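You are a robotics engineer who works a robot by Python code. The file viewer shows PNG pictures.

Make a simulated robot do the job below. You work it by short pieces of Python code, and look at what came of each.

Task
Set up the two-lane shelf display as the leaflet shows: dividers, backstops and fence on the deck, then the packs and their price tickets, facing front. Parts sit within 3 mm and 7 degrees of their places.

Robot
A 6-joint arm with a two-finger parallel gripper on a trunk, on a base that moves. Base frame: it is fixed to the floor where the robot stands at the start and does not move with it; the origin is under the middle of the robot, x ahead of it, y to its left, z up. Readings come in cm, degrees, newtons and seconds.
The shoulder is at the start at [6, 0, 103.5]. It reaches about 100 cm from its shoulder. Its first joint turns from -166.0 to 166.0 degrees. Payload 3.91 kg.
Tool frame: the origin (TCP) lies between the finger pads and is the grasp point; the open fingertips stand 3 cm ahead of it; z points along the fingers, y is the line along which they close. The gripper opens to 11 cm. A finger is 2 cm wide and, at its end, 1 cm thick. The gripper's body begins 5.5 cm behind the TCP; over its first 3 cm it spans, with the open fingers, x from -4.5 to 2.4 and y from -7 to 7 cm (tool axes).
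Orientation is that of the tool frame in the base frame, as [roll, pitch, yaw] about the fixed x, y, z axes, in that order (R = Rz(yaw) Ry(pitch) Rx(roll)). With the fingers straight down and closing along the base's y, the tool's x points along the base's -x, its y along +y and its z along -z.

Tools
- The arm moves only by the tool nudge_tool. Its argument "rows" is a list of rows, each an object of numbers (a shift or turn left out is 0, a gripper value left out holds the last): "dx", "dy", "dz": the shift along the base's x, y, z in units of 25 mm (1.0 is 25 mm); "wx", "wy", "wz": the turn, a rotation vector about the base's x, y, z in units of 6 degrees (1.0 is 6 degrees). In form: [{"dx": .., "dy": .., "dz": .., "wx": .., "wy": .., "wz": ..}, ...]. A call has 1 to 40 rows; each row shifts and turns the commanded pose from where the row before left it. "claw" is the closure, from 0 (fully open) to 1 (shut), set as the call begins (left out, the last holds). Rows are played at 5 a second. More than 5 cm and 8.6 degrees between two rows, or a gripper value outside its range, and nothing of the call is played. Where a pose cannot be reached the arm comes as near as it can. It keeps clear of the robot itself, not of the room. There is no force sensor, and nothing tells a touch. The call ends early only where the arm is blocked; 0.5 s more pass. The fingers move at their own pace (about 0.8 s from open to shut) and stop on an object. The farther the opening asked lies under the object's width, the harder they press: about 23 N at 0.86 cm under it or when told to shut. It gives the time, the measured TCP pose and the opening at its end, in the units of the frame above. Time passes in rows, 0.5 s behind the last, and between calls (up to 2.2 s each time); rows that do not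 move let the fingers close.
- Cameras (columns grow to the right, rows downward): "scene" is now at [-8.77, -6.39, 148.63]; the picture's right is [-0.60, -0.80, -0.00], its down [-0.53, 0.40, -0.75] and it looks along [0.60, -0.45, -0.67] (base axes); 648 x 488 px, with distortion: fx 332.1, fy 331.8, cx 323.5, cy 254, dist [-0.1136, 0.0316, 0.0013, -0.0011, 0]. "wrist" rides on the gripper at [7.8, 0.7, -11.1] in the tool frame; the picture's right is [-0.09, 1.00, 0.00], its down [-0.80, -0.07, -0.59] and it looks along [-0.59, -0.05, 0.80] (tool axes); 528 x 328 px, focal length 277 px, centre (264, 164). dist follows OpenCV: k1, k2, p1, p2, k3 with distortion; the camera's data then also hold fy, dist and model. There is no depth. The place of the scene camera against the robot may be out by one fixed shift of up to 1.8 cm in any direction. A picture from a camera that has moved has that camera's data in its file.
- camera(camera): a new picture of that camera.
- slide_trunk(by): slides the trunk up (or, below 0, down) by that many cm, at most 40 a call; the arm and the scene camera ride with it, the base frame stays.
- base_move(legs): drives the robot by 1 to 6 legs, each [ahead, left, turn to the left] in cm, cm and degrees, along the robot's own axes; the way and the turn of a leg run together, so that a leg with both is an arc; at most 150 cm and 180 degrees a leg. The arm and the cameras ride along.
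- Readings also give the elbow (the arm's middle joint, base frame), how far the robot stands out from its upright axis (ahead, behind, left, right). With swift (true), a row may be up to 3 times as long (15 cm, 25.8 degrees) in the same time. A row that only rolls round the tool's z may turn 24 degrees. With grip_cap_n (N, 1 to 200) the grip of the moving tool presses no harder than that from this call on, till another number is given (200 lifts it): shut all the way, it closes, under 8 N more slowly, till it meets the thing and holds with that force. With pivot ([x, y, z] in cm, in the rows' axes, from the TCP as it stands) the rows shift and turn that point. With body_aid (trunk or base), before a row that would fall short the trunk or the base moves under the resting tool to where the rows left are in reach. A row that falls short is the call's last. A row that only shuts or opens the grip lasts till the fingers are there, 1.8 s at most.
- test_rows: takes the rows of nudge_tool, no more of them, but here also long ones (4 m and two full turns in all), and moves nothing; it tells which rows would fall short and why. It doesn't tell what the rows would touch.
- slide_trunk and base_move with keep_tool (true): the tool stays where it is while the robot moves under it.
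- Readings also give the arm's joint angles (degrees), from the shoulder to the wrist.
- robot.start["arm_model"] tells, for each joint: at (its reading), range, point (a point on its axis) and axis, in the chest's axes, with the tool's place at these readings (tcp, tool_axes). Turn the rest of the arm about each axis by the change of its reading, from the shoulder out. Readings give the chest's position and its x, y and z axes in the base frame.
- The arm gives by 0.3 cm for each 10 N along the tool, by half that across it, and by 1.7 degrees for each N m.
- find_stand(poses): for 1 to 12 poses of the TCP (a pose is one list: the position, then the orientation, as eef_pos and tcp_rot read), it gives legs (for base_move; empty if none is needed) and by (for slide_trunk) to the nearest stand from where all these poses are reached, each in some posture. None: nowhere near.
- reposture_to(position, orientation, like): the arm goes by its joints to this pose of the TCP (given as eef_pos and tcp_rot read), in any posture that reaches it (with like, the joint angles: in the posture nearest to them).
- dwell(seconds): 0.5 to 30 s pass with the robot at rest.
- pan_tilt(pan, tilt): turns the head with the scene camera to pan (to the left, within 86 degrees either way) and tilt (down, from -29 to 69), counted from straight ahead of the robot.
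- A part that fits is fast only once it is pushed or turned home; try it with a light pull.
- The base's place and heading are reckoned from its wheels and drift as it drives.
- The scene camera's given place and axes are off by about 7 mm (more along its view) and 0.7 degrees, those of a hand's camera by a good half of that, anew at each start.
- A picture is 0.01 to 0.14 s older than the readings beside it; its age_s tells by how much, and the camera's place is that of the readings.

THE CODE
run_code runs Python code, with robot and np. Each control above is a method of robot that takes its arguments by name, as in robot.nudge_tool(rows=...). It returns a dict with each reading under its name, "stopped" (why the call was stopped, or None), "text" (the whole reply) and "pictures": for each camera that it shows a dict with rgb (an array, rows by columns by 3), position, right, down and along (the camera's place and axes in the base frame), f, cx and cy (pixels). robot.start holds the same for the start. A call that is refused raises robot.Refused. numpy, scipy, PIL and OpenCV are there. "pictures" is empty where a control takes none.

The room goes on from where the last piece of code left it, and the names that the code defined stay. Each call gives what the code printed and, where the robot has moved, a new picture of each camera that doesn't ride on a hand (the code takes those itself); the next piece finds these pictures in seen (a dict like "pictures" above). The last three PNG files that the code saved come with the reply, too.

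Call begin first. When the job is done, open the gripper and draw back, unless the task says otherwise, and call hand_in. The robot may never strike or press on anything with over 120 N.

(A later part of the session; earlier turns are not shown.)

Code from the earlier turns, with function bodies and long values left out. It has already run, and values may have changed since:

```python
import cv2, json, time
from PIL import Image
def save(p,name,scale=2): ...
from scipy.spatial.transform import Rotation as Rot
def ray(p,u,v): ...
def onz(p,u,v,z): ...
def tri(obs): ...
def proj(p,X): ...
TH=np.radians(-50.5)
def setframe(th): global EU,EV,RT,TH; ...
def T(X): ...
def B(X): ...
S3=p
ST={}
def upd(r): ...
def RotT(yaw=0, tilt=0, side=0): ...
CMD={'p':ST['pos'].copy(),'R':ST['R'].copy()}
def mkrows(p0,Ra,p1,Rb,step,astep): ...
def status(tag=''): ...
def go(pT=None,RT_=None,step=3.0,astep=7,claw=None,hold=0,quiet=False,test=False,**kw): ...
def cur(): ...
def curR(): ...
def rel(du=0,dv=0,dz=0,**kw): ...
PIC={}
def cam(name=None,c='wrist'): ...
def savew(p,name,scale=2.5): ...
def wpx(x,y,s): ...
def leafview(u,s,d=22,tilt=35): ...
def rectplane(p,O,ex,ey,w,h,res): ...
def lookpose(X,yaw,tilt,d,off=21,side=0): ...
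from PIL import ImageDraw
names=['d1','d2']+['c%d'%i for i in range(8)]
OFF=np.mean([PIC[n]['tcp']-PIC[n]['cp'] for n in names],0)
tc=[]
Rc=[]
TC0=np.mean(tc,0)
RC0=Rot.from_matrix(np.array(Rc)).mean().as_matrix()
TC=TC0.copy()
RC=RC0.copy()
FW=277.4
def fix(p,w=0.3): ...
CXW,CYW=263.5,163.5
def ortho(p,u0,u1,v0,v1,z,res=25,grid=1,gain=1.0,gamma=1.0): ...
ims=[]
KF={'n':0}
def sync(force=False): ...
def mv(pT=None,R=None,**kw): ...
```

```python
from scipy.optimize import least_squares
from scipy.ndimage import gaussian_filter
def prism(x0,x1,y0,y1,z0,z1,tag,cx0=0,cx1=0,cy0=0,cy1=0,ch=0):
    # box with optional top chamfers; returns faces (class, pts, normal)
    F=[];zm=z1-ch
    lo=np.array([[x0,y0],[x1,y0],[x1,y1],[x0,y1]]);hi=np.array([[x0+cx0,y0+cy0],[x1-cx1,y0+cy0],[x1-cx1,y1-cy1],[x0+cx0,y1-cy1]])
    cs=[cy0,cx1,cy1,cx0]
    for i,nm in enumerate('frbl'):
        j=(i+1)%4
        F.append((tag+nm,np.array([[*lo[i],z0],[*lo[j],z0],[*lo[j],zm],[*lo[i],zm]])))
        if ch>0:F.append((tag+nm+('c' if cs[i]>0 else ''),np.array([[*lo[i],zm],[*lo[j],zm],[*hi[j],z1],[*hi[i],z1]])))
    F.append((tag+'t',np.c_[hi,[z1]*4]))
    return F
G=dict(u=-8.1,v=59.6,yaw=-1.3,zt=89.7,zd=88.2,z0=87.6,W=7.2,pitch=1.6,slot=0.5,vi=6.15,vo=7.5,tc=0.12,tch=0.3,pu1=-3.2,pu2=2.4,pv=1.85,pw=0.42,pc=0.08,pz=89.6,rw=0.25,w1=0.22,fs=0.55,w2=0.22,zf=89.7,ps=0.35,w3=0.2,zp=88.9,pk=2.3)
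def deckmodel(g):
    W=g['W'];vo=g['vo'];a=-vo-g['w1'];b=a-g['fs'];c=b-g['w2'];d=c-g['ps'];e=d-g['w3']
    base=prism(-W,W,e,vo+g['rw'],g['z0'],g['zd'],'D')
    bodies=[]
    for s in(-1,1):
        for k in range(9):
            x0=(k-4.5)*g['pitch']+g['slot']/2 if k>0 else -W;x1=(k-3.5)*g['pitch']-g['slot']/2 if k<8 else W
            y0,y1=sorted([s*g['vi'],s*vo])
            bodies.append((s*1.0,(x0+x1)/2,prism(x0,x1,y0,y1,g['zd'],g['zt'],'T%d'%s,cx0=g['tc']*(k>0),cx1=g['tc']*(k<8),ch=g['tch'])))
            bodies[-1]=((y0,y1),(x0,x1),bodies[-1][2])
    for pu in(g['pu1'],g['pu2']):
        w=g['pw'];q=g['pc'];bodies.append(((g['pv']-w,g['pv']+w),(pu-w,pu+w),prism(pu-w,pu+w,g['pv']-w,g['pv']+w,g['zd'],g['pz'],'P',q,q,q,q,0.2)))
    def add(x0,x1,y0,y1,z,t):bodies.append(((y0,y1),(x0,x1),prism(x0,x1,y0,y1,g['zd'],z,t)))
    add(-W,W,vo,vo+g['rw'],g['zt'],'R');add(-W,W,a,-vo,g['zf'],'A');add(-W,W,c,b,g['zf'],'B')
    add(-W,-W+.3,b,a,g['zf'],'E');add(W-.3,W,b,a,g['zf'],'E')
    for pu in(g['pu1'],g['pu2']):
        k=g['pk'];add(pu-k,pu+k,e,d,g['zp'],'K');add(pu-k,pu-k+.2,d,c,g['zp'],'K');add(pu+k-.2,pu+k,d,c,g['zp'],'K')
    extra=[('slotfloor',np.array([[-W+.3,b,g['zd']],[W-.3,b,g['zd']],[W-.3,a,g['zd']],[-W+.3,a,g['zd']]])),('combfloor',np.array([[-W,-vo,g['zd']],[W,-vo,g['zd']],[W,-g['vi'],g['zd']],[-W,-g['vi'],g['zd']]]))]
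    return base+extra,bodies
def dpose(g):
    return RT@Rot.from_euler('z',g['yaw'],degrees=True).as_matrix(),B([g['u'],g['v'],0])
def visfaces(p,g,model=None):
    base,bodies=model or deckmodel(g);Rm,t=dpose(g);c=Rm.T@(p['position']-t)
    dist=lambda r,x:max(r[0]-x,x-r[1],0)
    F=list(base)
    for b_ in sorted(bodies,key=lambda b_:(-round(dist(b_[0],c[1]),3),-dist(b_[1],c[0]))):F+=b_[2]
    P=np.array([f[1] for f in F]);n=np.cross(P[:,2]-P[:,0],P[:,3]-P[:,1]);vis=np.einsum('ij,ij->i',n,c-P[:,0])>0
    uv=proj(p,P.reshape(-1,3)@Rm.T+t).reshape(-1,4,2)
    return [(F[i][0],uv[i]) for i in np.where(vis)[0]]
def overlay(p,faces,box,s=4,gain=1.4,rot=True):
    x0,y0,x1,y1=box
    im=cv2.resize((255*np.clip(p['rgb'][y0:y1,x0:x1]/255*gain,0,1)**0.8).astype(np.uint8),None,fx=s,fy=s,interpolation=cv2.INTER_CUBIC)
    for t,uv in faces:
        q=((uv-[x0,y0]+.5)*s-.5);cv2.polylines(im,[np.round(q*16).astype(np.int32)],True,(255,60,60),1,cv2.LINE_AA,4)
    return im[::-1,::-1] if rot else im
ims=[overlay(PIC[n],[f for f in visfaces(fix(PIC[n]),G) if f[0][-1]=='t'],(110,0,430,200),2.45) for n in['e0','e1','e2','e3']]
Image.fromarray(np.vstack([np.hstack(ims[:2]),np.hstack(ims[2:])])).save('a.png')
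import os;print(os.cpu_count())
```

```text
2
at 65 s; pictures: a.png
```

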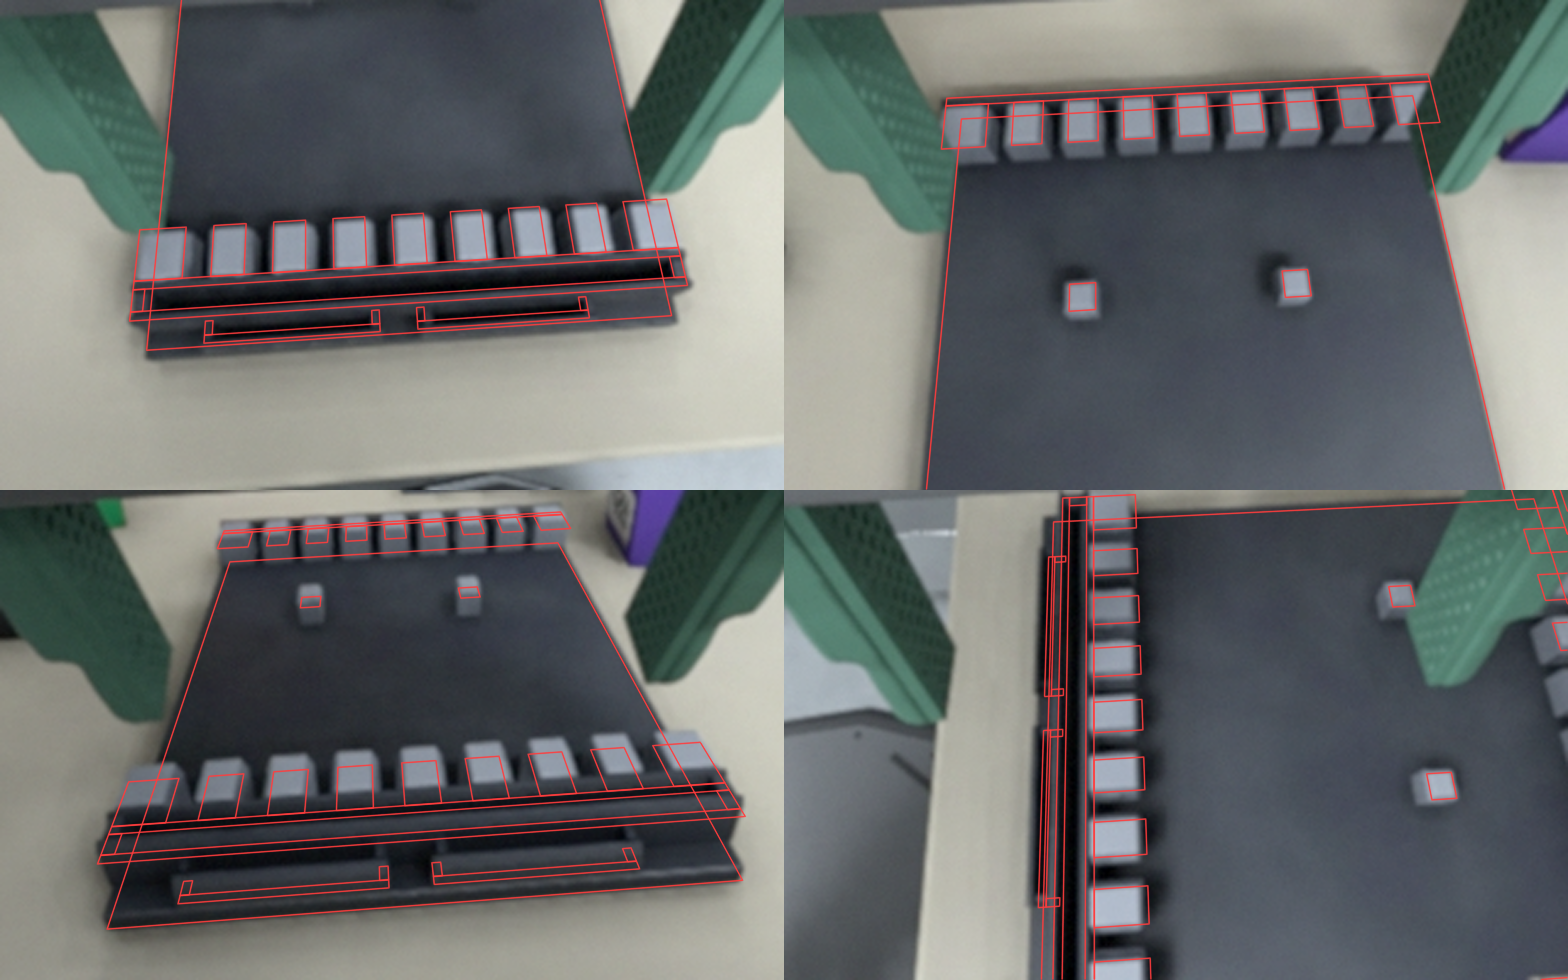

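```python
GM=np.ones((984,1584),np.uint8)
for poly in [[(0,0),(1584,0),(1584,362),(0,425)],[(170,410),(345,605),(390,612),(435,682),(508,678),(516,570),(420,390)],[(1135,350),(1050,545),(1080,634),(1140,630),(1185,556),(1232,541),(1360,350)]]:
    cv2.fillPoly(GM,[np.array(poly,np.int32)],0)
GM=cv2.erode(cv2.resize(GM,(528,328),interpolation=cv2.INTER_NEAREST)[::-1,::-1].copy(),np.ones((5,5),np.uint8))>0
SS=4;SIG=1.0
def idmap(faces,box,cls):
    x0,y0,x1,y1=box;im=np.zeros(((y1-y0)*SS,(x1-x0)*SS),np.uint8)
    for t,uv in faces:
        q=((uv-[x0,y0]+.5)*SS-.5);cv2.fillConvexPoly(im,np.round(q*16).astype(np.int32),cls.setdefault(t,len(cls)+1),8,4)
    return im
def down(a): return cv2.GaussianBlur(cv2.resize(a,None,fx=1/SS,fy=1/SS,interpolation=cv2.INTER_AREA),(0,0),SIG)
def camview(p,he,dv):
    R=Rot.from_rotvec(np.radians(dv[3:])).as_matrix()@p['cR'];t=p['cp']+dv[:3]
    M=R@Rot.from_rotvec(np.radians(he[3:6])).as_matrix()@RC0
    return dict(position=t+R@(TC0+he[:3]),right=M[:,0],down=M[:,1],along=M[:,2],f=277.4+he[6],cx=CXW,cy=CYW,rgb=p['rgb'],R_=R,t_=t)
def hp(a,m,s=5):
    return (a-cv2.GaussianBlur(a*m,(0,0),s)/np.maximum(cv2.GaussianBlur(m,(0,0),s),1e-3))*m
def linearize(p,g,he,dv,keys,sig=None,usehe=True):
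    q=camview(p,he,dv);M0=deckmodel(g);F=visfaces(q,g,M0);a=np.vstack([f[1] for f in F])
    box=(int(max(0,a[:,0].min()-6)),int(max(0,a[:,1].min()-6)),int(min(528,a[:,0].max()+6)),int(min(215,a[:,1].max()+6)));x0,y0,x1,y1=box
    cls={};I=idmap(F,box,cls);rgb=p['rgb'][y0:y1,x0:x1].astype(np.float32);obs=rgb.mean(2)
    sat=cv2.dilate(((rgb.max(2)-rgb.min(2))>32).astype(np.uint8),np.ones((5,5)))>0
    m=GM[y0:y1,x0:x1]&~sat&(cv2.dilate((down((I>0).astype(np.float32))>.5).astype(np.uint8),np.ones((9,9)))>0)
    if 'mask' in p:m&=p['mask'][y0:y1,x0:x1]
    A=np.stack([down((I==k).astype(np.float32))[m] for k in range(len(cls)+1)],1)
    pri=np.array([150]+[100 if k[0] in'TP' else 40 for k in cls]);lam=1.0
    c=np.linalg.solve(A.T@A+lam*np.eye(A.shape[1]),A.T@obs[m]+lam*pri);lut=np.full(256,45,np.float32);lut[:len(c)]=np.clip(c,5,255)
    ren=lambda F:np.sqrt(down(cv2.LUT(idmap(F,box,dict(cls)),lut))+5)
    mf=m.astype(np.float32);r0=ren(F);res=hp(np.sqrt(obs+5)-r0,mf)[m]
    J=[]
    for k in keys:
        h=0.15 if k=='yaw' else 0.03;g1=dict(g);g1[k]+=h;g2=dict(g);g2[k]-=h
        J.append(hp((ren(visfaces(q,g1))-ren(visfaces(q,g2)))/(2*h),mf)[m])
    def dcam(d_he,d_dv,h):
        return hp((ren(visfaces(camview(p,he+d_he,dv+d_dv),g,M0))-ren(visfaces(camview(p,he-d_he,dv-d_dv),g,M0)))/(2*h),mf)[m]
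    Jv=np.array([dcam(np.zeros(7),np.eye(6)[i]*h,h) for i,h in enumerate([.04]*3+[.2]*3)]).T
    # hand-eye columns follow from the pose columns
    R=q['R_'];tc=R@(TC0+he[:3]);S=np.array([[0,-tc[2],tc[1]],[tc[2],0,-tc[0]],[-tc[1],tc[0],0]])
    Jh=np.c_[Jv[:,:3]@R,(Jv[:,3:]+Jv[:,:3]@S*np.pi/180)@R,dcam(np.eye(7)[6]*1.5,np.zeros(6),1.5)]
    return res,np.array(J).T.reshape(len(res),-1),Jh,Jv,(obs,r0**2-5,m)
VN=['d1','d2']+['c%d'%i for i in range(8)]+['e0','e1','e3']
HE=np.zeros(7);DV={n:np.zeros(6) for n in VN};G0=dict(G)
def iterate(keys,VN,sp=0.05,sr=0.1):
    global HE
    nk=len(keys);N=nk+7+6*len(VN);H=np.zeros((N,N));b=np.zeros(N);tot=[]
    for i,n in enumerate(VN):
        res,Jg,Jh,Jv,dbg=linearize(PIC[n],G,HE,DV[n],keys);w=1/(1+(res/0.4)**2)/0.3**2/25
        J=np.c_[Jg,Jh,Jv];ix=np.r_[0:nk+7,nk+7+6*i:nk+13+6*i];H[np.ix_(ix,ix)]+=J.T@(J*w[:,None]);b[ix]+=J.T@(w*res);tot.append(res.std())
    x=np.r_[[G[k]-G0[k] for k in keys],HE,np.concatenate([DV[n] for n in VN])]
    s=np.r_[[1 if k in('u','v','yaw') else .4 for k in keys],[.4]*6,0.05,np.concatenate([np.array([sp]*3+[sr]*3)*(3 if PIC[n].get('loose') else 1) for n in VN])]
    H+=np.diag(1/s**2);b-=x/s**2;d=np.linalg.solve(H,b)
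    for k,e in zip(keys,d):G[k]+=e
    HE=HE+d[nk:nk+7]
    for i,n in enumerate(VN):DV[n]=DV[n]+d[nk+7+6*i:nk+13+6*i]
    print(np.mean(tot).round(4),'HE',HE,'sd',np.sqrt(np.diag(np.linalg.inv(H)))[nk:nk+7]);return H
t0=time.time()
for it in range(4):iterate(['u','v','yaw','zt','zd','pz'],VN)
print(time.time()-t0,{k:round(v,2) for k,v in G.items()})
```

```text
0.6044 HE [-0.06  0.03  0.01  0.06  0.14  0.04  0.03] sd [0.02 0.02 0.02 0.04 0.04 0.05 0.05]
0.5731 HE [-0.12  0.04  0.04  0.11  0.29  0.03  0.03] sd [0.02 0.02 0.02 0.04 0.04 0.05 0.05]
0.5437 HE [-0.16  0.06  0.06  0.17  0.41  0.05  0.03] sd [0.02 0.02 0.02 0.04 0.04 0.05 0.05]
0.5196 HE [-0.2   0.07  0.07  0.21  0.49  0.06  0.02] sd [0.02 0.02 0.02 0.04 0.04 0.05 0.05]
13.169046401977539 {'u': np.float64(-8.06), 'v': np.float64(59.58), 'yaw': np.float64(-1.25), 'zt': np.float64(89.61), 'zd': np.float64(88.2), 'z0': 87.6, 'W': 7.2, 'pitch': 1.6, 'slot': 0.5, 'vi': 6.15, 'vo': 7.5, 'tc': 0.12, 'tch': 0.3, 'pu1': -3.2, 'pu2': 2.4, 'pv': 1.85, 'pw': 0.42, 'pc': 0.08, 'pz': np.float64(89.59), 'rw': 0.25, 'w1': 0.22, 'fs': 0.55, 'w2': 0.22, 'zf': 89.7, 'ps': 0.35, 'w3': 0.2, 'zp': 88.9, 'pk': 2.3}
at 65 s; pictures: none, as the robot has not moved
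```

```python
t0=time.time()
for it in range(8):iterate(list(G),VN)
print(time.time()-t0,{k:round(float(v),2) for k,v in G.items()})
for n in VN:print(n,T(DV[n][:3]),T(DV[n][3:]),'meas',T(PIC[n]['tcp']-PIC[n]['cp']),T(Rot.from_matrix(PIC[n]['R']@PIC[n]['cR'].T).as_rotvec(degrees=True)))
ims=[]
for n in['e0','e3']:
    o,r,m=linearize(PIC[n],G,HE,DV[n],['u'])[4];ims.append(cv2.resize(np.clip(np.hstack([o,r*m])*1.5,0,255).astype(np.uint8)[::-1,::-1],(1500,480),interpolation=cv2.INTER_CUBIC))
Image.fromarray(np.vstack(ims)).save('a.png')
```

```text
0.5013 HE [-0.2   0.09  0.05  0.26  0.55  0.07  0.  ] sd [0.02 0.02 0.02 0.04 0.04 0.05 0.05]
0.4718 HE [-0.2   0.1   0.05  0.29  0.58  0.07 -0.01] sd [0.02 0.02 0.02 0.04 0.04 0.05 0.05]
0.4534 HE [-0.19  0.1   0.04  0.31  0.59  0.06 -0.  ] sd [0.02 0.02 0.02 0.04 0.04 0.05 0.05]
0.4386 HE [-0.18  0.11  0.05  0.36  0.57  0.02 -0.  ] sd [0.02 0.02 0.02 0.04 0.04 0.05 0.05]
0.4251 HE [-0.16  0.13  0.06  0.38  0.54  0.03  0.  ] sd [0.02 0.02 0.02 0.04 0.04 0.05 0.05]
0.4123 HE [-0.14  0.14  0.06  0.42  0.51  0.03 -0.  ] sd [0.02 0.02 0.02 0.04 0.04 0.05 0.05]
0.4014 HE [-0.13  0.15  0.05  0.44  0.5   0.05  0.  ] sd [0.02 0.02 0.02 0.04 0.04 0.05 0.05]
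0.3944 HE [-0.11  0.15  0.04  0.45  0.49  0.05  0.  ] sd [0.02 0.02 0.02 0.04 0.04 0.05 0.05]
73.08186745643616 {'u': -8.07, 'v': 59.54, 'yaw': -1.15, 'zt': 89.65, 'zd': 88.17, 'z0': 87.44, 'W': 7.24, 'pitch': 1.62, 'slot': 0.4, 'vi': 6.19, 'vo': 7.49, 'tc': 0.14, 'tch': 0.35, 'pu1': -3.19, 'pu2': 2.41, 'pv': 1.91, 'pw': 0.45, 'pc': 0.07, 'pz': 89.49, 'rw': 0.2, 'w1': 0.27, 'fs': 0.55, 'w2': 0.18, 'zf': 89.68, 'ps': 0.16, 'w3': 0.4, 'zp': 89.25, 'pk': 2.28}
d1 [ 0.02 -0.01  0.02] [ 0.11 -0.17  0.07] meas [ 0.04  0.01 -0.06] [ 0.2 -0.3  0.1]
d2 [-0.02  0.02  0.05] [-0.08  0.1  -0.04] meas [0.05 0.04 0.11] [ 0.    0.2  -0.17]
c0 [-0.    0.01  0.04] [-0.01  0.09 -0.14] meas [ 0.01  0.02 -0.02] [ 0.2   0.1  -0.22]
c1 [ 0.02 -0.   -0.01] [-0.   -0.08 -0.03] meas [-0.06 -0.03  0.  ] [ 0.07 -0.07  0.  ]
c2 [-0.02 -0.04 -0.01] [-0.04  0.03  0.12] meas [-0.05  0.05 -0.07] [-0.1  -0.    0.18]
c3 [ 0.02  0.   -0.07] [ 0.   -0.12 -0.06] meas [ 0.04 -0.08  0.1 ] [-0.08  0.12 -0.17]
c4 [-0.08  0.02  0.02] [-0.03  0.01  0.07] meas [-0.11 -0.04 -0.03] [-0.07 -0.07  0.2 ]
c5 [ 0.    0.05 -0.03] [ 0.05 -0.11 -0.  ] meas [ 0.09  0.06 -0.07] [-0.2   0.    0.03]
c6 [-0.01 -0.04 -0.09] [ 0.04  0.19 -0.11] meas [-0.01 -0.06 -0.05] [ 0.   0.  -0.2]
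c7 [ 0.01 -0.11  0.08] [ 0.06 -0.07  0.05] meas [-0.01  0.03  0.08] [ 0.1 -0.   0. ]
e0 [-0.    0.09 -0.06] [ 0.03  0.   -0.01] meas [0.03 0.13 0.01] [ 0.   -0.1   0.02]
e1 [ 0.09  0.07 -0.01] [ 0.11 -0.06  0.06] meas [-0.    0.09  0.04] [ 0.1  -0.1   0.02]
e3 [ 0.02  0.11 -0.07] [-0.59 -0.05  0.08] meas [0. 0. 0.] [0. 0. 0.]
at 65 s; pictures: a.png
```

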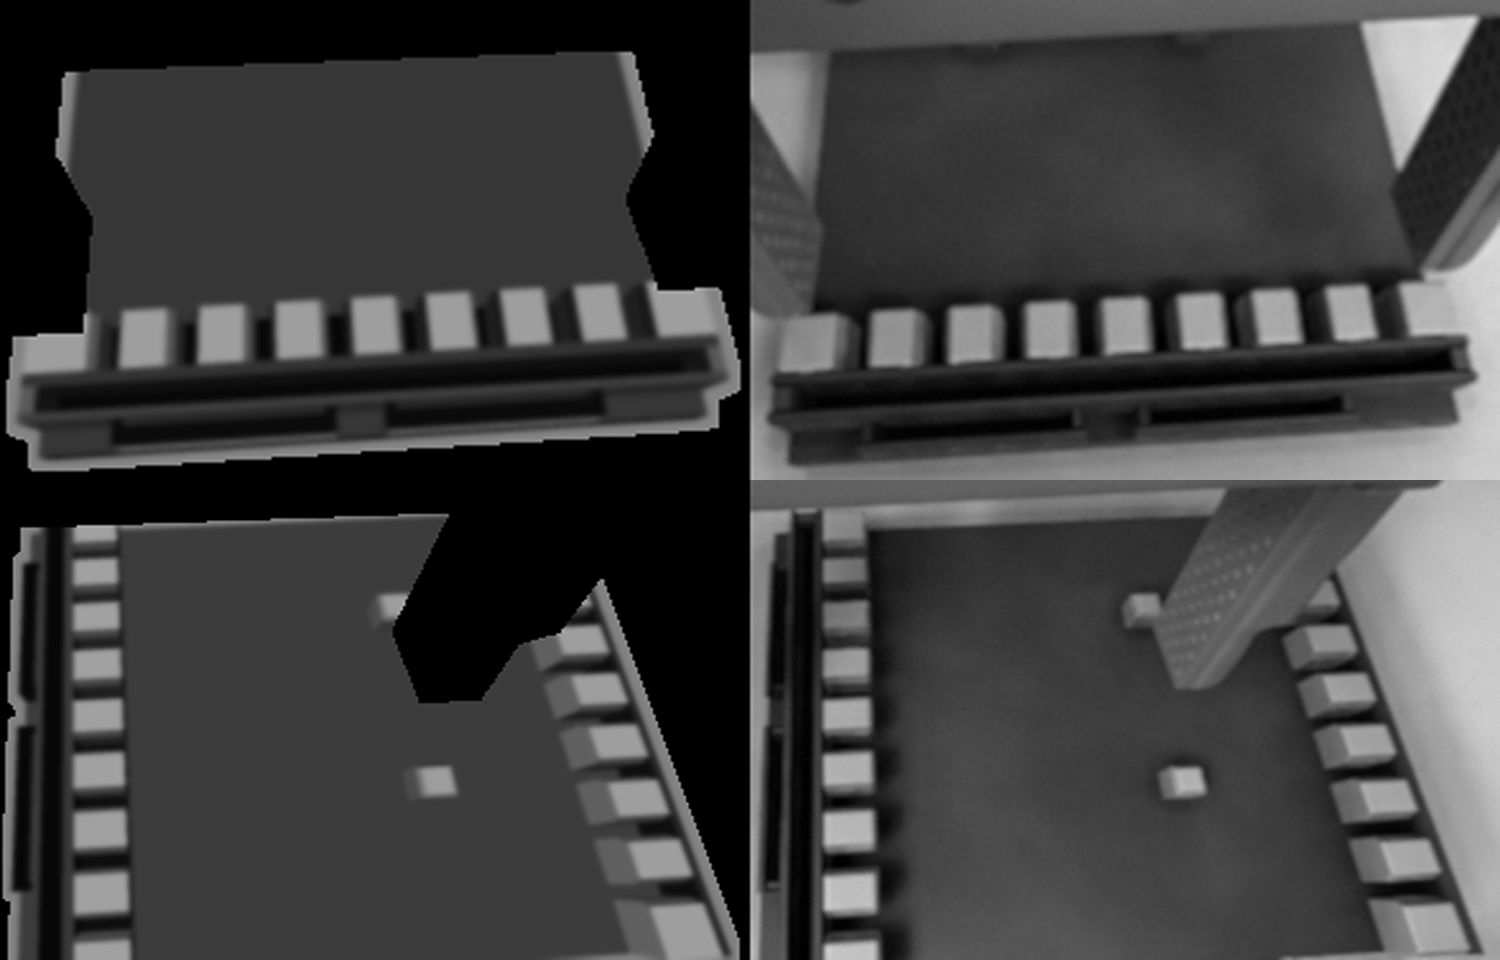

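```python
def blend(p,wp=0.35,wr=0.65):
    if 'blended' in p:return
    p['cp0']=p['cp'];p['cR0']=p['cR']
    p['cp']=p['cp']+wp*(p['tcp']-p['cp']);p['cR']=Rot.from_rotvec(wr*Rot.from_matrix(p['R']@p['cR'].T).as_rotvec()).as_matrix()@p['cR'];p['blended']=1
for n in PIC:
    blend(PIC[n])
    if n in DV: DV[n]-=np.r_[PIC[n]['cp']-PIC[n]['cp0'],Rot.from_matrix(PIC[n]['cR']@PIC[n]['cR0'].T).as_rotvec(degrees=True)]
G['ps']=0.3;G['w3']=0.25
for it in range(12):iterate(list(G),VN,0.04,0.08)
print({k:round(float(v),2) for k,v in G.items()})
for n in VN:print(n,T(DV[n][:3]),T(DV[n][3:]))
def fix(p):
    blend(p);return camview(p,HE,np.zeros(6))
def toolfaces(q,F):
    return [(t,proj(q,P@q['R_'].T+q['t_'])) for t,P in F]
q=fix(PIC['e1'])
F=prism(-1,1,5.5,6.5,-5.5,3,'f')+prism(-1,1,-6.5,-5.5,-5.5,3,'f')
Image.fromarray(overlay(q,toolfaces(q,F),(50,60,480,230),3.6)).save('a.png')
```

```text
0.4002 HE [-0.09  0.14  0.04  0.41  0.51  0.02 -0.  ] sd [0.02 0.02 0.02 0.03 0.03 0.04 0.05]
0.394 HE [-0.07  0.14  0.05  0.42  0.49  0.03  0.01] sd [0.02 0.02 0.02 0.03 0.03 0.04 0.05]
0.3886 HE [-0.06  0.14  0.05  0.42  0.47  0.02  0.  ] sd [0.02 0.02 0.02 0.03 0.03 0.04 0.05]
0.3846 HE [-0.05  0.14  0.06  0.42  0.47  0.01 -0.  ] sd [0.02 0.02 0.02 0.03 0.03 0.04 0.05]
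0.3823 HE [-0.04  0.13  0.06  0.42  0.45 -0.01 -0.  ] sd [0.02 0.02 0.02 0.03 0.03 0.04 0.05]
0.3809 HE [-0.03  0.13  0.06  0.43  0.43 -0.03 -0.  ] sd [0.02 0.02 0.02 0.03 0.03 0.04 0.05]
0.3799 HE [-0.02  0.13  0.07  0.43  0.4  -0.05 -0.  ] sd [0.02 0.02 0.02 0.03 0.03 0.04 0.05]
0.3793 HE [-0.    0.14  0.06  0.44  0.37 -0.03 -0.  ] sd [0.02 0.02 0.02 0.03 0.03 0.04 0.05]
0.3788 HE [ 0.01  0.14  0.07  0.45  0.35 -0.02  0.  ] sd [0.02 0.02 0.02 0.03 0.03 0.04 0.05]
0.3783 HE [ 0.03  0.13  0.07  0.45  0.33 -0.03  0.01] sd [0.02 0.02 0.02 0.03 0.03 0.04 0.05]
0.3779 HE [ 0.04  0.12  0.08  0.45  0.3  -0.05  0.  ] sd [0.02 0.02 0.02 0.03 0.03 0.04 0.05]
0.3776 HE [ 0.04  0.12  0.08  0.45  0.28 -0.07 -0.  ] sd [0.02 0.02 0.02 0.03 0.03 0.04 0.05]
{'u': -8.04, 'v': 59.48, 'yaw': -1.02, 'zt': 89.75, 'zd': 88.17, 'z0': 87.34, 'W': 7.25, 'pitch': 1.61, 'slot': 0.35, 'vi': 6.17, 'vo': 7.47, 'tc': 0.16, 'tch': 0.62, 'pu1': -3.19, 'pu2': 2.41, 'pv': 1.92, 'pw': 0.43, 'pc': 0.04, 'pz': 89.48, 'rw': 0.19, 'w1': 0.27, 'fs': 0.55, 'w2': 0.19, 'zf': 89.82, 'ps': 0.12, 'w3': 0.42, 'zp': 89.36, 'pk': 2.3}
d1 [ 0.03 -0.03  0.02] [ 0.02 -0.06  0.05]
d2 [-0.02 -0.01  0.03] [-0.04  0.06  0.01]
c0 [-0.   -0.02  0.01] [-0.07  0.01 -0.07]
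c1 [ 0.05 -0.02 -0.03] [-0.01 -0.01 -0.03]
c2 [-0.03 -0.07  0.  ] [-0.1   0.02  0.03]
c3 [ 0.04 -0.   -0.11] [ 0.   -0.07  0.04]
c4 [-0.03  0.04  0.03] [-0.01 -0.01  0.01]
c5 [0.04 0.03 0.01] [ 0.02 -0.09 -0.02]
c6 [-0.09 -0.04 -0.02] [ 0.01  0.05 -0.07]
c7 [ 0.02 -0.04  0.05] [-0.01 -0.07  0.01]
e0 [-0.01  0.12 -0.06] [ 0.06 -0.01 -0.01]
e1 [ 0.08  0.08 -0.01] [ 0.07 -0.06  0.04]
e3 [-0.08 -0.01 -0.16] [-0.02 -0.21  0.02]
at 65 s; pictures: a.png
```

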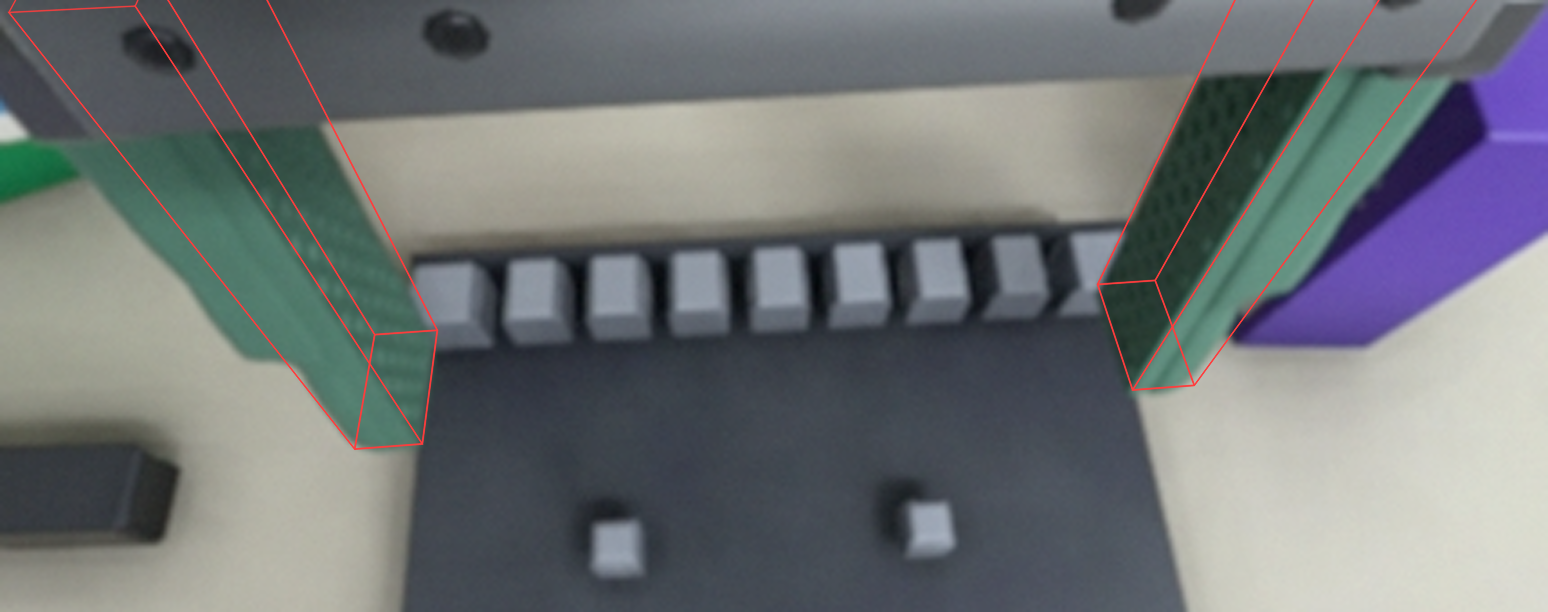

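```python
def getx(keys):return np.r_[[G[k] for k in keys],HE,np.concatenate([DV[n] for n in VN])]
def setx(keys,x):
    global HE
    nk=len(keys)
    for k,e in zip(keys,x):G[k]=e
    HE=x[nk:nk+7].copy()
    for i,n in enumerate(VN):DV[n]=x[nk+7+6*i:nk+13+6*i].copy()
keys=['u','v','yaw','zt','zd','z0','pz','zf','zp','pitch','W','vi','vo','pv']
import io,contextlib
xp=getx(keys)
for it in range(22):
    x=getx(keys);setx(keys,x+0.7*(x-xp));xp=x
    with contextlib.redirect_stdout(io.StringIO()) as s_:iterate(keys,VN,0.04,0.08)
    if it%3==0:print(s_.getvalue().strip()[:60],[round(float(G[k]),2) for k in keys[:5]])
print({k:round(float(v),2) for k,v in G.items()})
q=fix(PIC['e1'])
def opx(x,y,box,s): # pixel in a rotated overlay -> raw pixel
    return box[2]-(x+.5)/s-.5,box[3]-(y+.5)/s-.5
def ontool(q,u,v,axis,val):
    o,d=ray(q,u,v);o=q['R_'].T@(o-q['t_']);d=q['R_'].T@d;return o+d*(val-o[axis])/d[axis]
bx=(50,60,480,230)
for pt in[(418,447),(362,450),(297,363),(245,357),(195,298),(150,250),(75,155),(1137,392),(1190,385),(1245,310),(1290,290),(1340,220),(1450,90)]:print(pt,ontool(q,*opx(*pt,bx,3.6),0,1.0))
for pt in[(430,335),(325,128),(1100,287),(1203,80)]:print(pt,ontool(q,*opx(*pt,bx,3.6),0,-1.0))
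```

```text
0.3775 HE [ 0.05  0.11  0.08  0.45  0.26 -0.09 -0.  ] sd [0. [-8.04, 59.48, -1.0, 89.76, 88.17]
0.378 HE [ 0.09  0.12  0.1   0.46  0.18 -0.13 -0.01] sd [0.0 [-8.05, 59.48, -0.96, 89.79, 88.19]
0.3774 HE [ 0.1   0.12  0.07  0.48  0.16 -0.11 -0.  ] sd [0. [-8.03, 59.46, -0.97, 89.84, 88.25]
0.3772 HE [ 0.1   0.12  0.02  0.48  0.16 -0.11 -0.01] sd [0. [-8.03, 59.45, -0.97, 89.91, 88.32]
0.3774 HE [ 0.09  0.12 -0.04  0.49  0.16 -0.1  -0.01] sd [0. [-8.03, 59.46, -0.98, 89.96, 88.38]
0.3772 HE [ 0.09  0.12 -0.1   0.49  0.16 -0.14 -0.  ] sd [0. [-8.03, 59.46, -0.94, 90.01, 88.42]
0.3772 HE [ 0.08  0.12 -0.13  0.49  0.18 -0.15 -0.  ] sd [0. [-8.03, 59.47, -0.93, 90.04, 88.46]
0.3772 HE [ 0.07  0.12 -0.15  0.47  0.19 -0.12 -0.01] sd [0. [-8.04, 59.48, -0.96, 90.05, 88.46]
{'u': -8.04, 'v': 59.48, 'yaw': -0.96, 'zt': 90.05, 'zd': 88.46, 'z0': 87.65, 'W': 7.23, 'pitch': 1.6, 'slot': 0.35, 'vi': 6.17, 'vo': 7.46, 'tc': 0.16, 'tch': 0.62, 'pu1': -3.19, 'pu2': 2.41, 'pv': 1.92, 'pw': 0.43, 'pc': 0.04, 'pz': 89.76, 'rw': 0.19, 'w1': 0.27, 'fs': 0.55, 'w2': 0.19, 'zf': 90.12, 'ps': 0.12, 'w3': 0.42, 'zp': 89.68, 'pk': 2.3}
(418, 447) [1.  5.6 2.9]
(362, 450) [1.   6.42 2.85]
(297, 363) [1.   6.39 0.18]
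(245, 357) [ 1.    6.95 -0.06]
(195, 298) [ 1.    6.95 -1.44]
(150, 250) [ 1.    6.99 -2.41]
(75, 155) [ 1.    6.94 -3.97]
(1137, 392) [ 1.   -5.6   2.86]
(1190, 385) [ 1.   -6.43  2.75]
(1245, 310) [ 1.   -6.44  0.53]
(1290, 290) [ 1.   -6.9   0.08]
(1340, 220) [ 1.   -6.84 -1.5 ]
(1450, 90) [ 1.   -6.97 -3.76]
(430, 335) [-1.    5.66  2.92]
(325, 128) [-1.    5.61 -2.07]
(1100, 287) [-1.   -5.57  2.86]
(1203, 80) [-1.   -5.6  -2.03]
at 65 s; pictures: none, as the robot has not moved
```

```python
HE[2]+=0.12
for k in['zt','zd','z0','pz','zf','zp']:G[k]-=0.12
c=B([G['u'],G['v'],0]);setframe(TH+np.radians(G['yaw']));G['u'],G['v']=T(c)[:2];G['yaw']=0.0
print({k:round(float(v),2) for k,v in G.items()})
print(T(onz(S3,1018/2.5,1027/2.5,89)),T(onz(S3,231/2.5,976/2.5,89)))
def shot(nm): 
    p=cam(nm);blend(p);return fix(p)
def crop(nm,X,w=70,h=55,s=5,gain=1.25,faces=[]):
    q=fix(PIC[nm]);c=proj(q,B(X))[0];x0=int(np.clip(c[0]-w,0,528-2*w));y0=int(np.clip(c[1]-h,0,328-2*h));box=(x0,y0,x0+2*w,y0+2*h)
    PIC[nm]['box']=(box,s);return np.ascontiguousarray(overlay(q,faces,box,s,gain))
def grid(ims,n,name='a.png'):
    ims=list(ims)
    while len(ims)%n:ims.append(ims[0]*0)
    Image.fromarray(np.vstack([np.hstack(ims[i:i+n]) for i in range(0,len(ims),n)])).save(name)
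X=np.array([30,56.5,90])
mv([20,54,106],RotT(0,0))
for i,(y,t,d) in enumerate([(0,-12,26),(-60,5,27),(40,0,27)]):
    mv(*lookpose(X,y,t,d),hold=2);shot('b%d'%i)
grid([crop('b%d'%i,X,50,50) for i in range(3)],3)
```

```text
{'u': -9.04, 'v': 59.34, 'yaw': 0.0, 'zt': 89.93, 'zd': 88.34, 'z0': 87.53, 'W': 7.23, 'pitch': 1.6, 'slot': 0.35, 'vi': 6.17, 'vo': 7.46, 'tc': 0.16, 'tch': 0.62, 'pu1': -3.19, 'pu2': 2.41, 'pv': 1.92, 'pw': 0.43, 'pc': 0.04, 'pz': 89.64, 'rw': 0.19, 'w1': 0.27, 'fs': 0.55, 'w2': 0.19, 'zf': 90.0, 'ps': 0.12, 'w3': 0.42, 'zp': 89.56, 'pk': 2.3}
[29.36 56.95 89.  ] [-40.44  59.08  89.  ]
 T [ 19.97  53.93 105.97] err [-0.03 -0.07 -0.03] rot err [0.1  0.1  0.06] grip 10.99 q [77.2, 22.7, 0.0, 90.1, 0.1, 67.1, -25.9] t 67.7 
 T [ 30.74  57.62 103.06] err [ 0.04 -0.14 -0.14] rot err [ 0.    0.1  -0.06] grip 10.99 q [83.6, 40.0, 0.0, 70.2, -6.4, 80.1, -30.5] t 69.1 
 T [ 27.67  54.37 103.87] err [ 0.01  0.03 -0.02] rot err [ 0.05 -0.09 -0.04] grip 10.99 q [84.2, 28.1, 0.0, 86.8, -2.7, 60.5, 28.4] t 71.4 
 T [ 31.54  55.46 103.85] err [-0.2  -0.06 -0.26] rot err [0.09 0.21 0.16] grip 10.99 q [88.2, 34.1, 0.0, 76.6, 0.1, 69.4, -77.0] t 74.9
at 75 s; pictures: scene, a.png
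```

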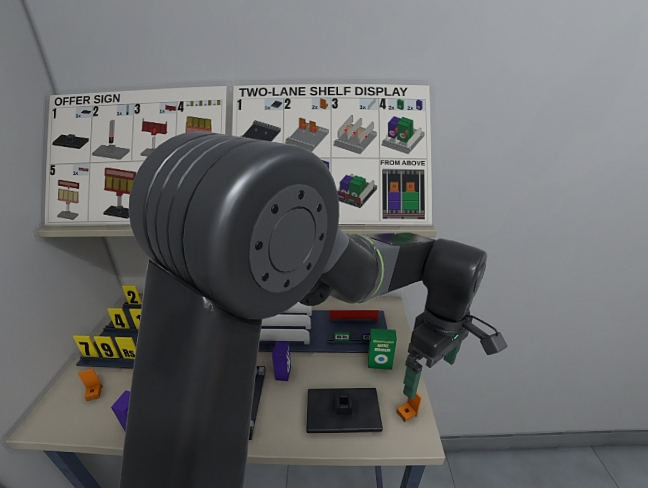

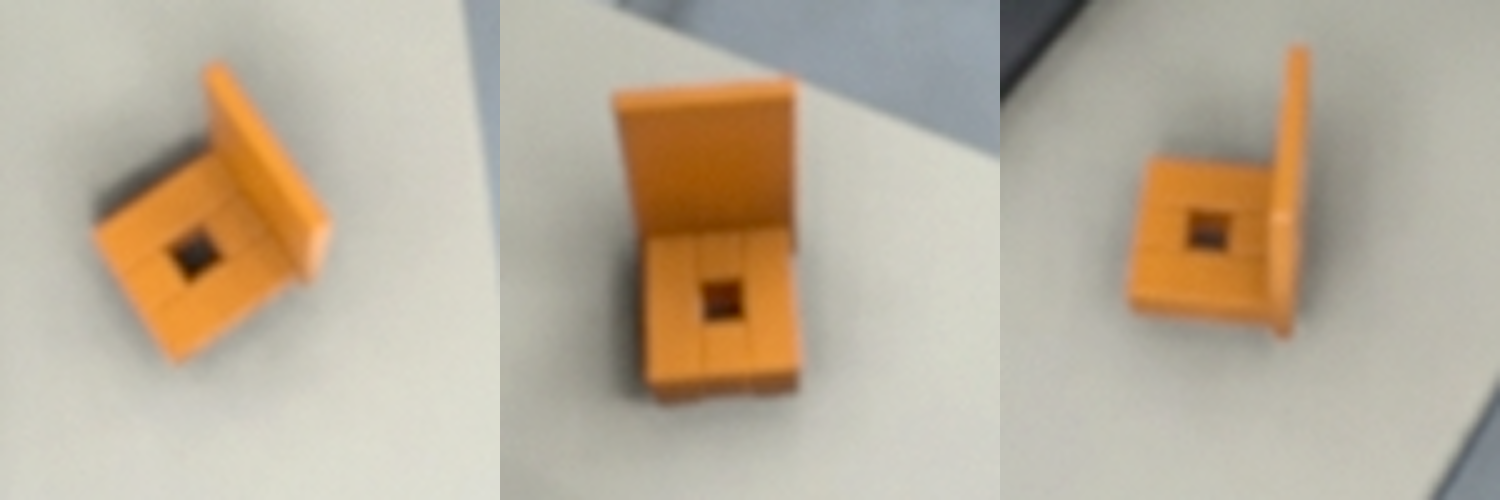

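```python
def cp(nm,x,y):
    box,s=PIC[nm]['box'];return (fix(PIC[nm]),*opx(x,y,box,s))
def tr(label,*obs):
    X,e=tri([cp(*o) for o in obs]);print(label,T(X),e);return T(X)
tr('hole',('b0',195,253),('b1',222,301),('b2',209,231))
tr('blk far',('b0',93,233),('b1',147,381),('b2',150,156))
tr('blk near',('b0',176,365),('b1',301,372),('b2',130,298))
tr('plate far top',('b0',215,63),('b1',114,98),('b2',298,47))
tr('plate near top',('b0',325,221),('b1',294,84),('b2',285,212))
tr('plate near bot',('b0',309,281),('b1',299,249),('b2',282,337))
```

```text
hole [29.08 56.54 89.31] [0.01 0.02 0.02]
blk far [27.18 57.08 89.3 ] [0.03 0.03 0.01]
blk near [28.6  54.67 89.05] [0.04 0.03 0.01]
plate far top [29.68 58.68 94.12] [0.04 0.03 0.06]
plate near top [31.21 56.07 94.14] [0.02 0.   0.02]
plate near bot [31.2  55.99 88.07] [0.04 0.05 0.01]
at 75 s; pictures: none, as the robot has not moved
```

```python
import functools
def box(x0,x1,y0,y1,z0,z1,tag):
    F=prism(x0,x1,y0,y1,z0,z1,tag);F.append((tag+'u',np.array([[x0,y0,z0],[x0,y1,z0],[x1,y1,z0],[x1,y0,z0]])))
    return (np.array([[x0,y0,z0],[x1,y1,z1]]),F)
def ppose(g):
    return RT@Rot.from_euler('xyz',[g.get('rx',0),g.get('ry',0),g['yaw']],degrees=True).as_matrix(),B([g['u'],g['v'],g['z']])
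def pfaces(q,g,model):
    bodies=model(g);Rm,t=ppose(g);c=Rm.T@(q['position']-t)
    def before(a,b): # a is drawn before b
        for k in range(3):
            if a[0][1,k]<=b[0][0,k]+1e-6:return c[k]>a[0][1,k]
            if b[0][1,k]<=a[0][0,k]+1e-6:return c[k]<b[0][1,k]
        return False
    left=list(range(len(bodies)));order=[]
    while left:
        i=min(left,key=lambda i:sum(before(bodies[j],bodies[i]) for j in left if j!=i));order.append(i);left.remove(i)
    out=[]
    for i in order:
        for tag,P in bodies[i][1]:
            n=np.cross(P-P.mean(0),np.roll(P,-1,0)-P.mean(0)).sum(0)
            if n@(c-P[0])>0:out.append((tag,proj(q,P@Rm.T+t)))
    return out
def fingerfaces(q,w):
    F=[]
    for s in(-1,1):
        for a,b,z0,z1 in[(0,1.0,0,3.0),(0,1.5,-6,0.3)]:
            y0,y1=sorted([s*(w/2+a),s*(w/2+b)]);F+=box(-1.02,1.02,y0,y1,z0,z1,'f')[1]
    return toolfaces(q,F)
def gmask(nm,grow=3):
    p=PIC[nm];q=fix(p);m=np.ones((328,528),np.uint8)
    for t,uv in fingerfaces(q,p['grip']):cv2.fillConvexPoly(m,np.round(uv*16).astype(np.int32),0,8,4)
    cv2.fillPoly(m,[np.array([(0,207),(528,186),(528,328),(0,328)])],0)
    m=cv2.erode(m,np.ones((grow,grow),np.uint8))>0
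    return m&p['mask'] if 'mask' in p else m
def fitpart(g,model,names,sig,iters=12,verbose=True,margin=7):
    g=dict(g);g0=dict(g);keys=list(sig);xp=np.array([g[k] for k in keys],float)
    MS={n:gmask(n) for n in names}
    for it in range(iters):
        x=np.array([g[k] for k in keys],float);xn=x+(0.4 if it<iters-3 else 0)*(x-xp);xp=x
        for k,e in zip(keys,xn):g[k]=e
        H=np.zeros((len(keys),)*2);b=np.zeros(len(keys));tot=[]
        for n in names:
            q=fix(PIC[n]);F=pfaces(q,g,model);a=np.vstack([f[1] for f in F])
            bx=(int(max(0,a[:,0].min()-8)),int(max(0,a[:,1].min()-8)),int(min(528,a[:,0].max()+8)),int(min(215,a[:,1].max()+8)));x0,y0,x1,y1=bx
            cls={};I=idmap(F,bx,cls);obs=q['rgb'][y0:y1,x0:x1].astype(np.float32)
            m=MS[n][y0:y1,x0:x1]&(cv2.dilate((down((I>0).astype(np.float32))>.5).astype(np.uint8),np.ones((margin,margin)))>0);mf=m.astype(np.float32)
            W=[down((I==k).astype(np.float32)) for k in range(len(cls)+1)];A=np.stack([w[m] for w in W],1)
            fg=m&(W[0]<.1);mean=np.median(obs[fg],0) if fg.any() else obs[m].mean(0)
            c=np.linalg.solve(A.T@A+0.7*np.eye(A.shape[1]),A.T@obs[m]+0.7*mean)
            # local background, spread inward from outside the outline
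            ob=((W[0]>.97)&MS[n][y0:y1,x0:x1]).astype(np.float32)
            bg=(cv2.GaussianBlur(obs*ob[...,None],(0,0),1.5)+1e-4*c[0])/(cv2.GaussianBlur(ob,(0,0),1.5)[...,None]+1e-4)
            lut=np.zeros((256,4),np.float32);lut[1:,:3]=mean;lut[1:len(c),:3]=c[1:];lut[0,3]=1
            def ren(F):
                r=down(lut[idmap(F,bx,dict(cls))]);return r[...,:3]+r[...,3:]*bg
            h3=lambda a:np.concatenate([hp(a[...,i].astype(np.float32),mf,4)[m] for i in range(3)])
            res=h3(obs-ren(F));J=[]
            for k in keys:
                h=1.0 if k in('yaw','rx','ry') else 0.05;g1=dict(g);g1[k]+=h;g2=dict(g);g2[k]-=h
                J.append(h3((ren(pfaces(q,g1,model))-ren(pfaces(q,g2,model)))/(2*h)))
            J=np.array(J).T;w=1/(1+(res/15)**2)/8**2/30;H+=J.T@(J*w[:,None]);b+=J.T@(w*res);tot.append(res.std())
        s=np.array([sig[k] for k in keys]);H+=np.diag(1/s**2);b-=np.array([g[k]-g0[k] for k in keys])/s**2
        d=np.linalg.solve(H,b)
        for k,e in zip(keys,d):g[k]=float(g[k]+e)
    sd=np.sqrt(np.diag(np.linalg.inv(H)))
    if verbose:print('res',np.round(tot,1),' '.join('%s=%.2f(%.2f)'%(k,g[k],e) for k,e in zip(keys,sd)),'last',np.abs(d/sd).max().round(1))
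    return g
def backstop(g):
    b=g['b'];h=g['hw'];hb=g['hb'];bl=g['bl']
    body=box(-b,b,-bl,bl,0,hb,'B');body[1].append(('hole',np.array([[-h,-h,hb],[h,-h,hb],[h,h,hb],[-h,h,hb]])))
    return [body,box(-g['pw'],g['pw'],-bl-g['t'],-bl,g['pz'],g['H'],'P')]
def showfit(g,model,names,n=None,name='a.png',s=5,w=50,h=50,X=None,extra=None):
    ims=[]
    for nm in names:
        q=fix(PIC[nm]);F=pfaces(q,g,model);a=np.vstack([f[1] for f in F]);c=(a.min(0)+a.max(0))/2
        if X is not None:c=proj(q,B(X))[0]
        if extra:F=F+extra(q)
        x0=int(np.clip(c[0]-w,0,528-2*w));y0=int(np.clip(c[1]-h,0,328-2*h));bx=(x0,y0,x0+2*w,y0+2*h);PIC[nm]['box']=(bx,s)
        ims.append(np.ascontiguousarray(overlay(q,F,bx,s,1.15)))
    grid(ims,n or len(ims),name)
BS=dict(u=29.08,v=56.54,z=87.55,yaw=120,b=1.45,bl=1.4,hw=0.43,hb=1.65,pw=1.65,t=0.4,pz=0,H=6.5)
BS1=fitpart(BS,backstop,['b0','b1','b2'],dict(u=.5,v=.5,z=.3,yaw=5,b=.3,bl=.3,hw=.2,hb=.3,pw=.3,t=.1,H=.5),20)
showfit(BS1,backstop,['b0','b1','b2'])
```

```text
res [5.9 4.9 5.1] u=29.06(0.01) v=56.57(0.01) z=88.09(0.05) yaw=120.22(0.25) b=1.38(0.01) bl=1.37(0.01) hw=0.39(0.01) hb=1.15(0.06) pw=1.51(0.01) t=0.33(0.02) H=6.12(0.06) last 0.1
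at 75 s; pictures: a.png
```

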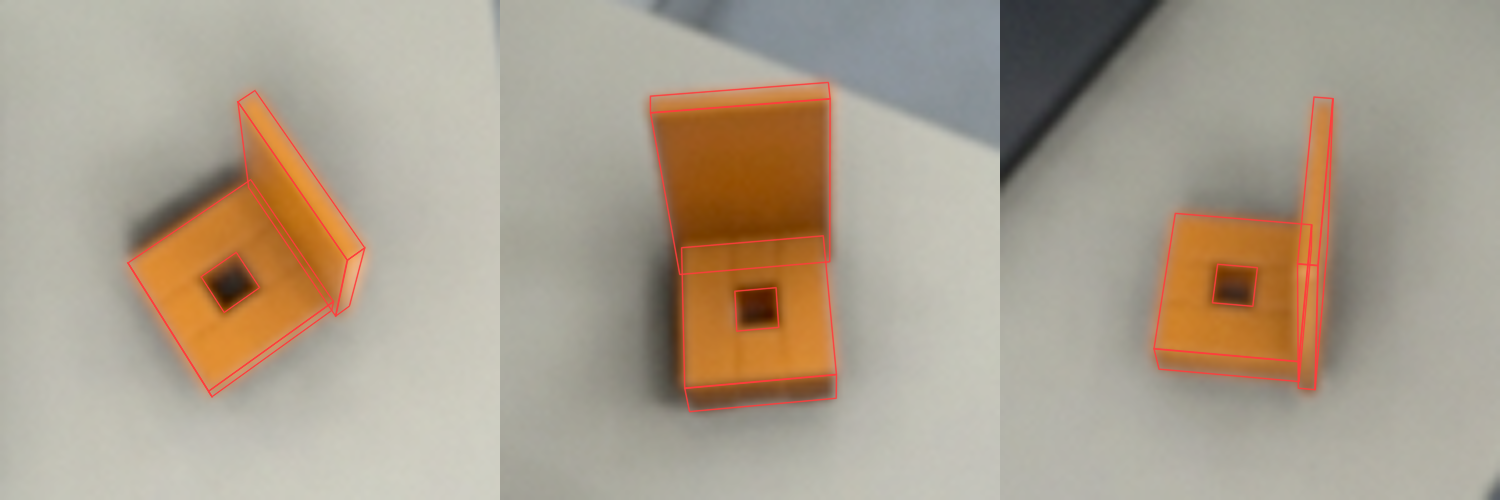

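```python
mv([25,60,105],RotT(0,5),hold=2);shot('g0')
mv([16,64,103],RotT(-15,20),hold=2);shot('g1')
mv([18,62,108],RotT(0,50),hold=2);shot('g2')
mv([8,64,103],RotT(0,15),hold=2);shot('g3')
def full(nm,s=1.5,y=100):
    PIC[nm]['box']=((0,0,528,328-y),s);return np.ascontiguousarray(overlay(PIC[nm],[],(0,0,528,328-y),s,1.1))
grid([full(n,3,110) for n in['g0','g1']],1);grid([full(n,3,110) for n in['g2','g3']],1,'b.png')
```

```text
T [ 24.98  59.87 104.84] err [-0.02 -0.13 -0.16] rot err [-0.3  -0.2  -0.05] grip 10.99 q [80.0, 30.9, 0.0, 79.7, 2.3, 65.1, -29.6] t 76.6 
 T [ 15.95  63.9  103.01] err [-0.05 -0.1   0.01] rot err [ 0.14 -0.23  0.09] grip 10.99 q [68.5, 25.8, 0.0, 93.7, 0.9, 40.3, -2.7] t 78.7 
 T [ 17.97  61.85 108.04] err [-0.03 -0.15  0.04] rot err [-0.2   0.19  0.09] grip 10.99 q [84.0, 17.6, 0.0, 98.1, 54.0, 31.0, -72.1] t 80.8 
 T [  7.86  63.86 102.97] err [-0.14 -0.14 -0.03] rot err [-0.1  -0.48 -0.17] grip 10.99 q [59.7, 24.3, 0.0, 94.4, 2.3, 46.5, -9.6] t 82.4
at 82 s; pictures: scene, a.png, b.png
```

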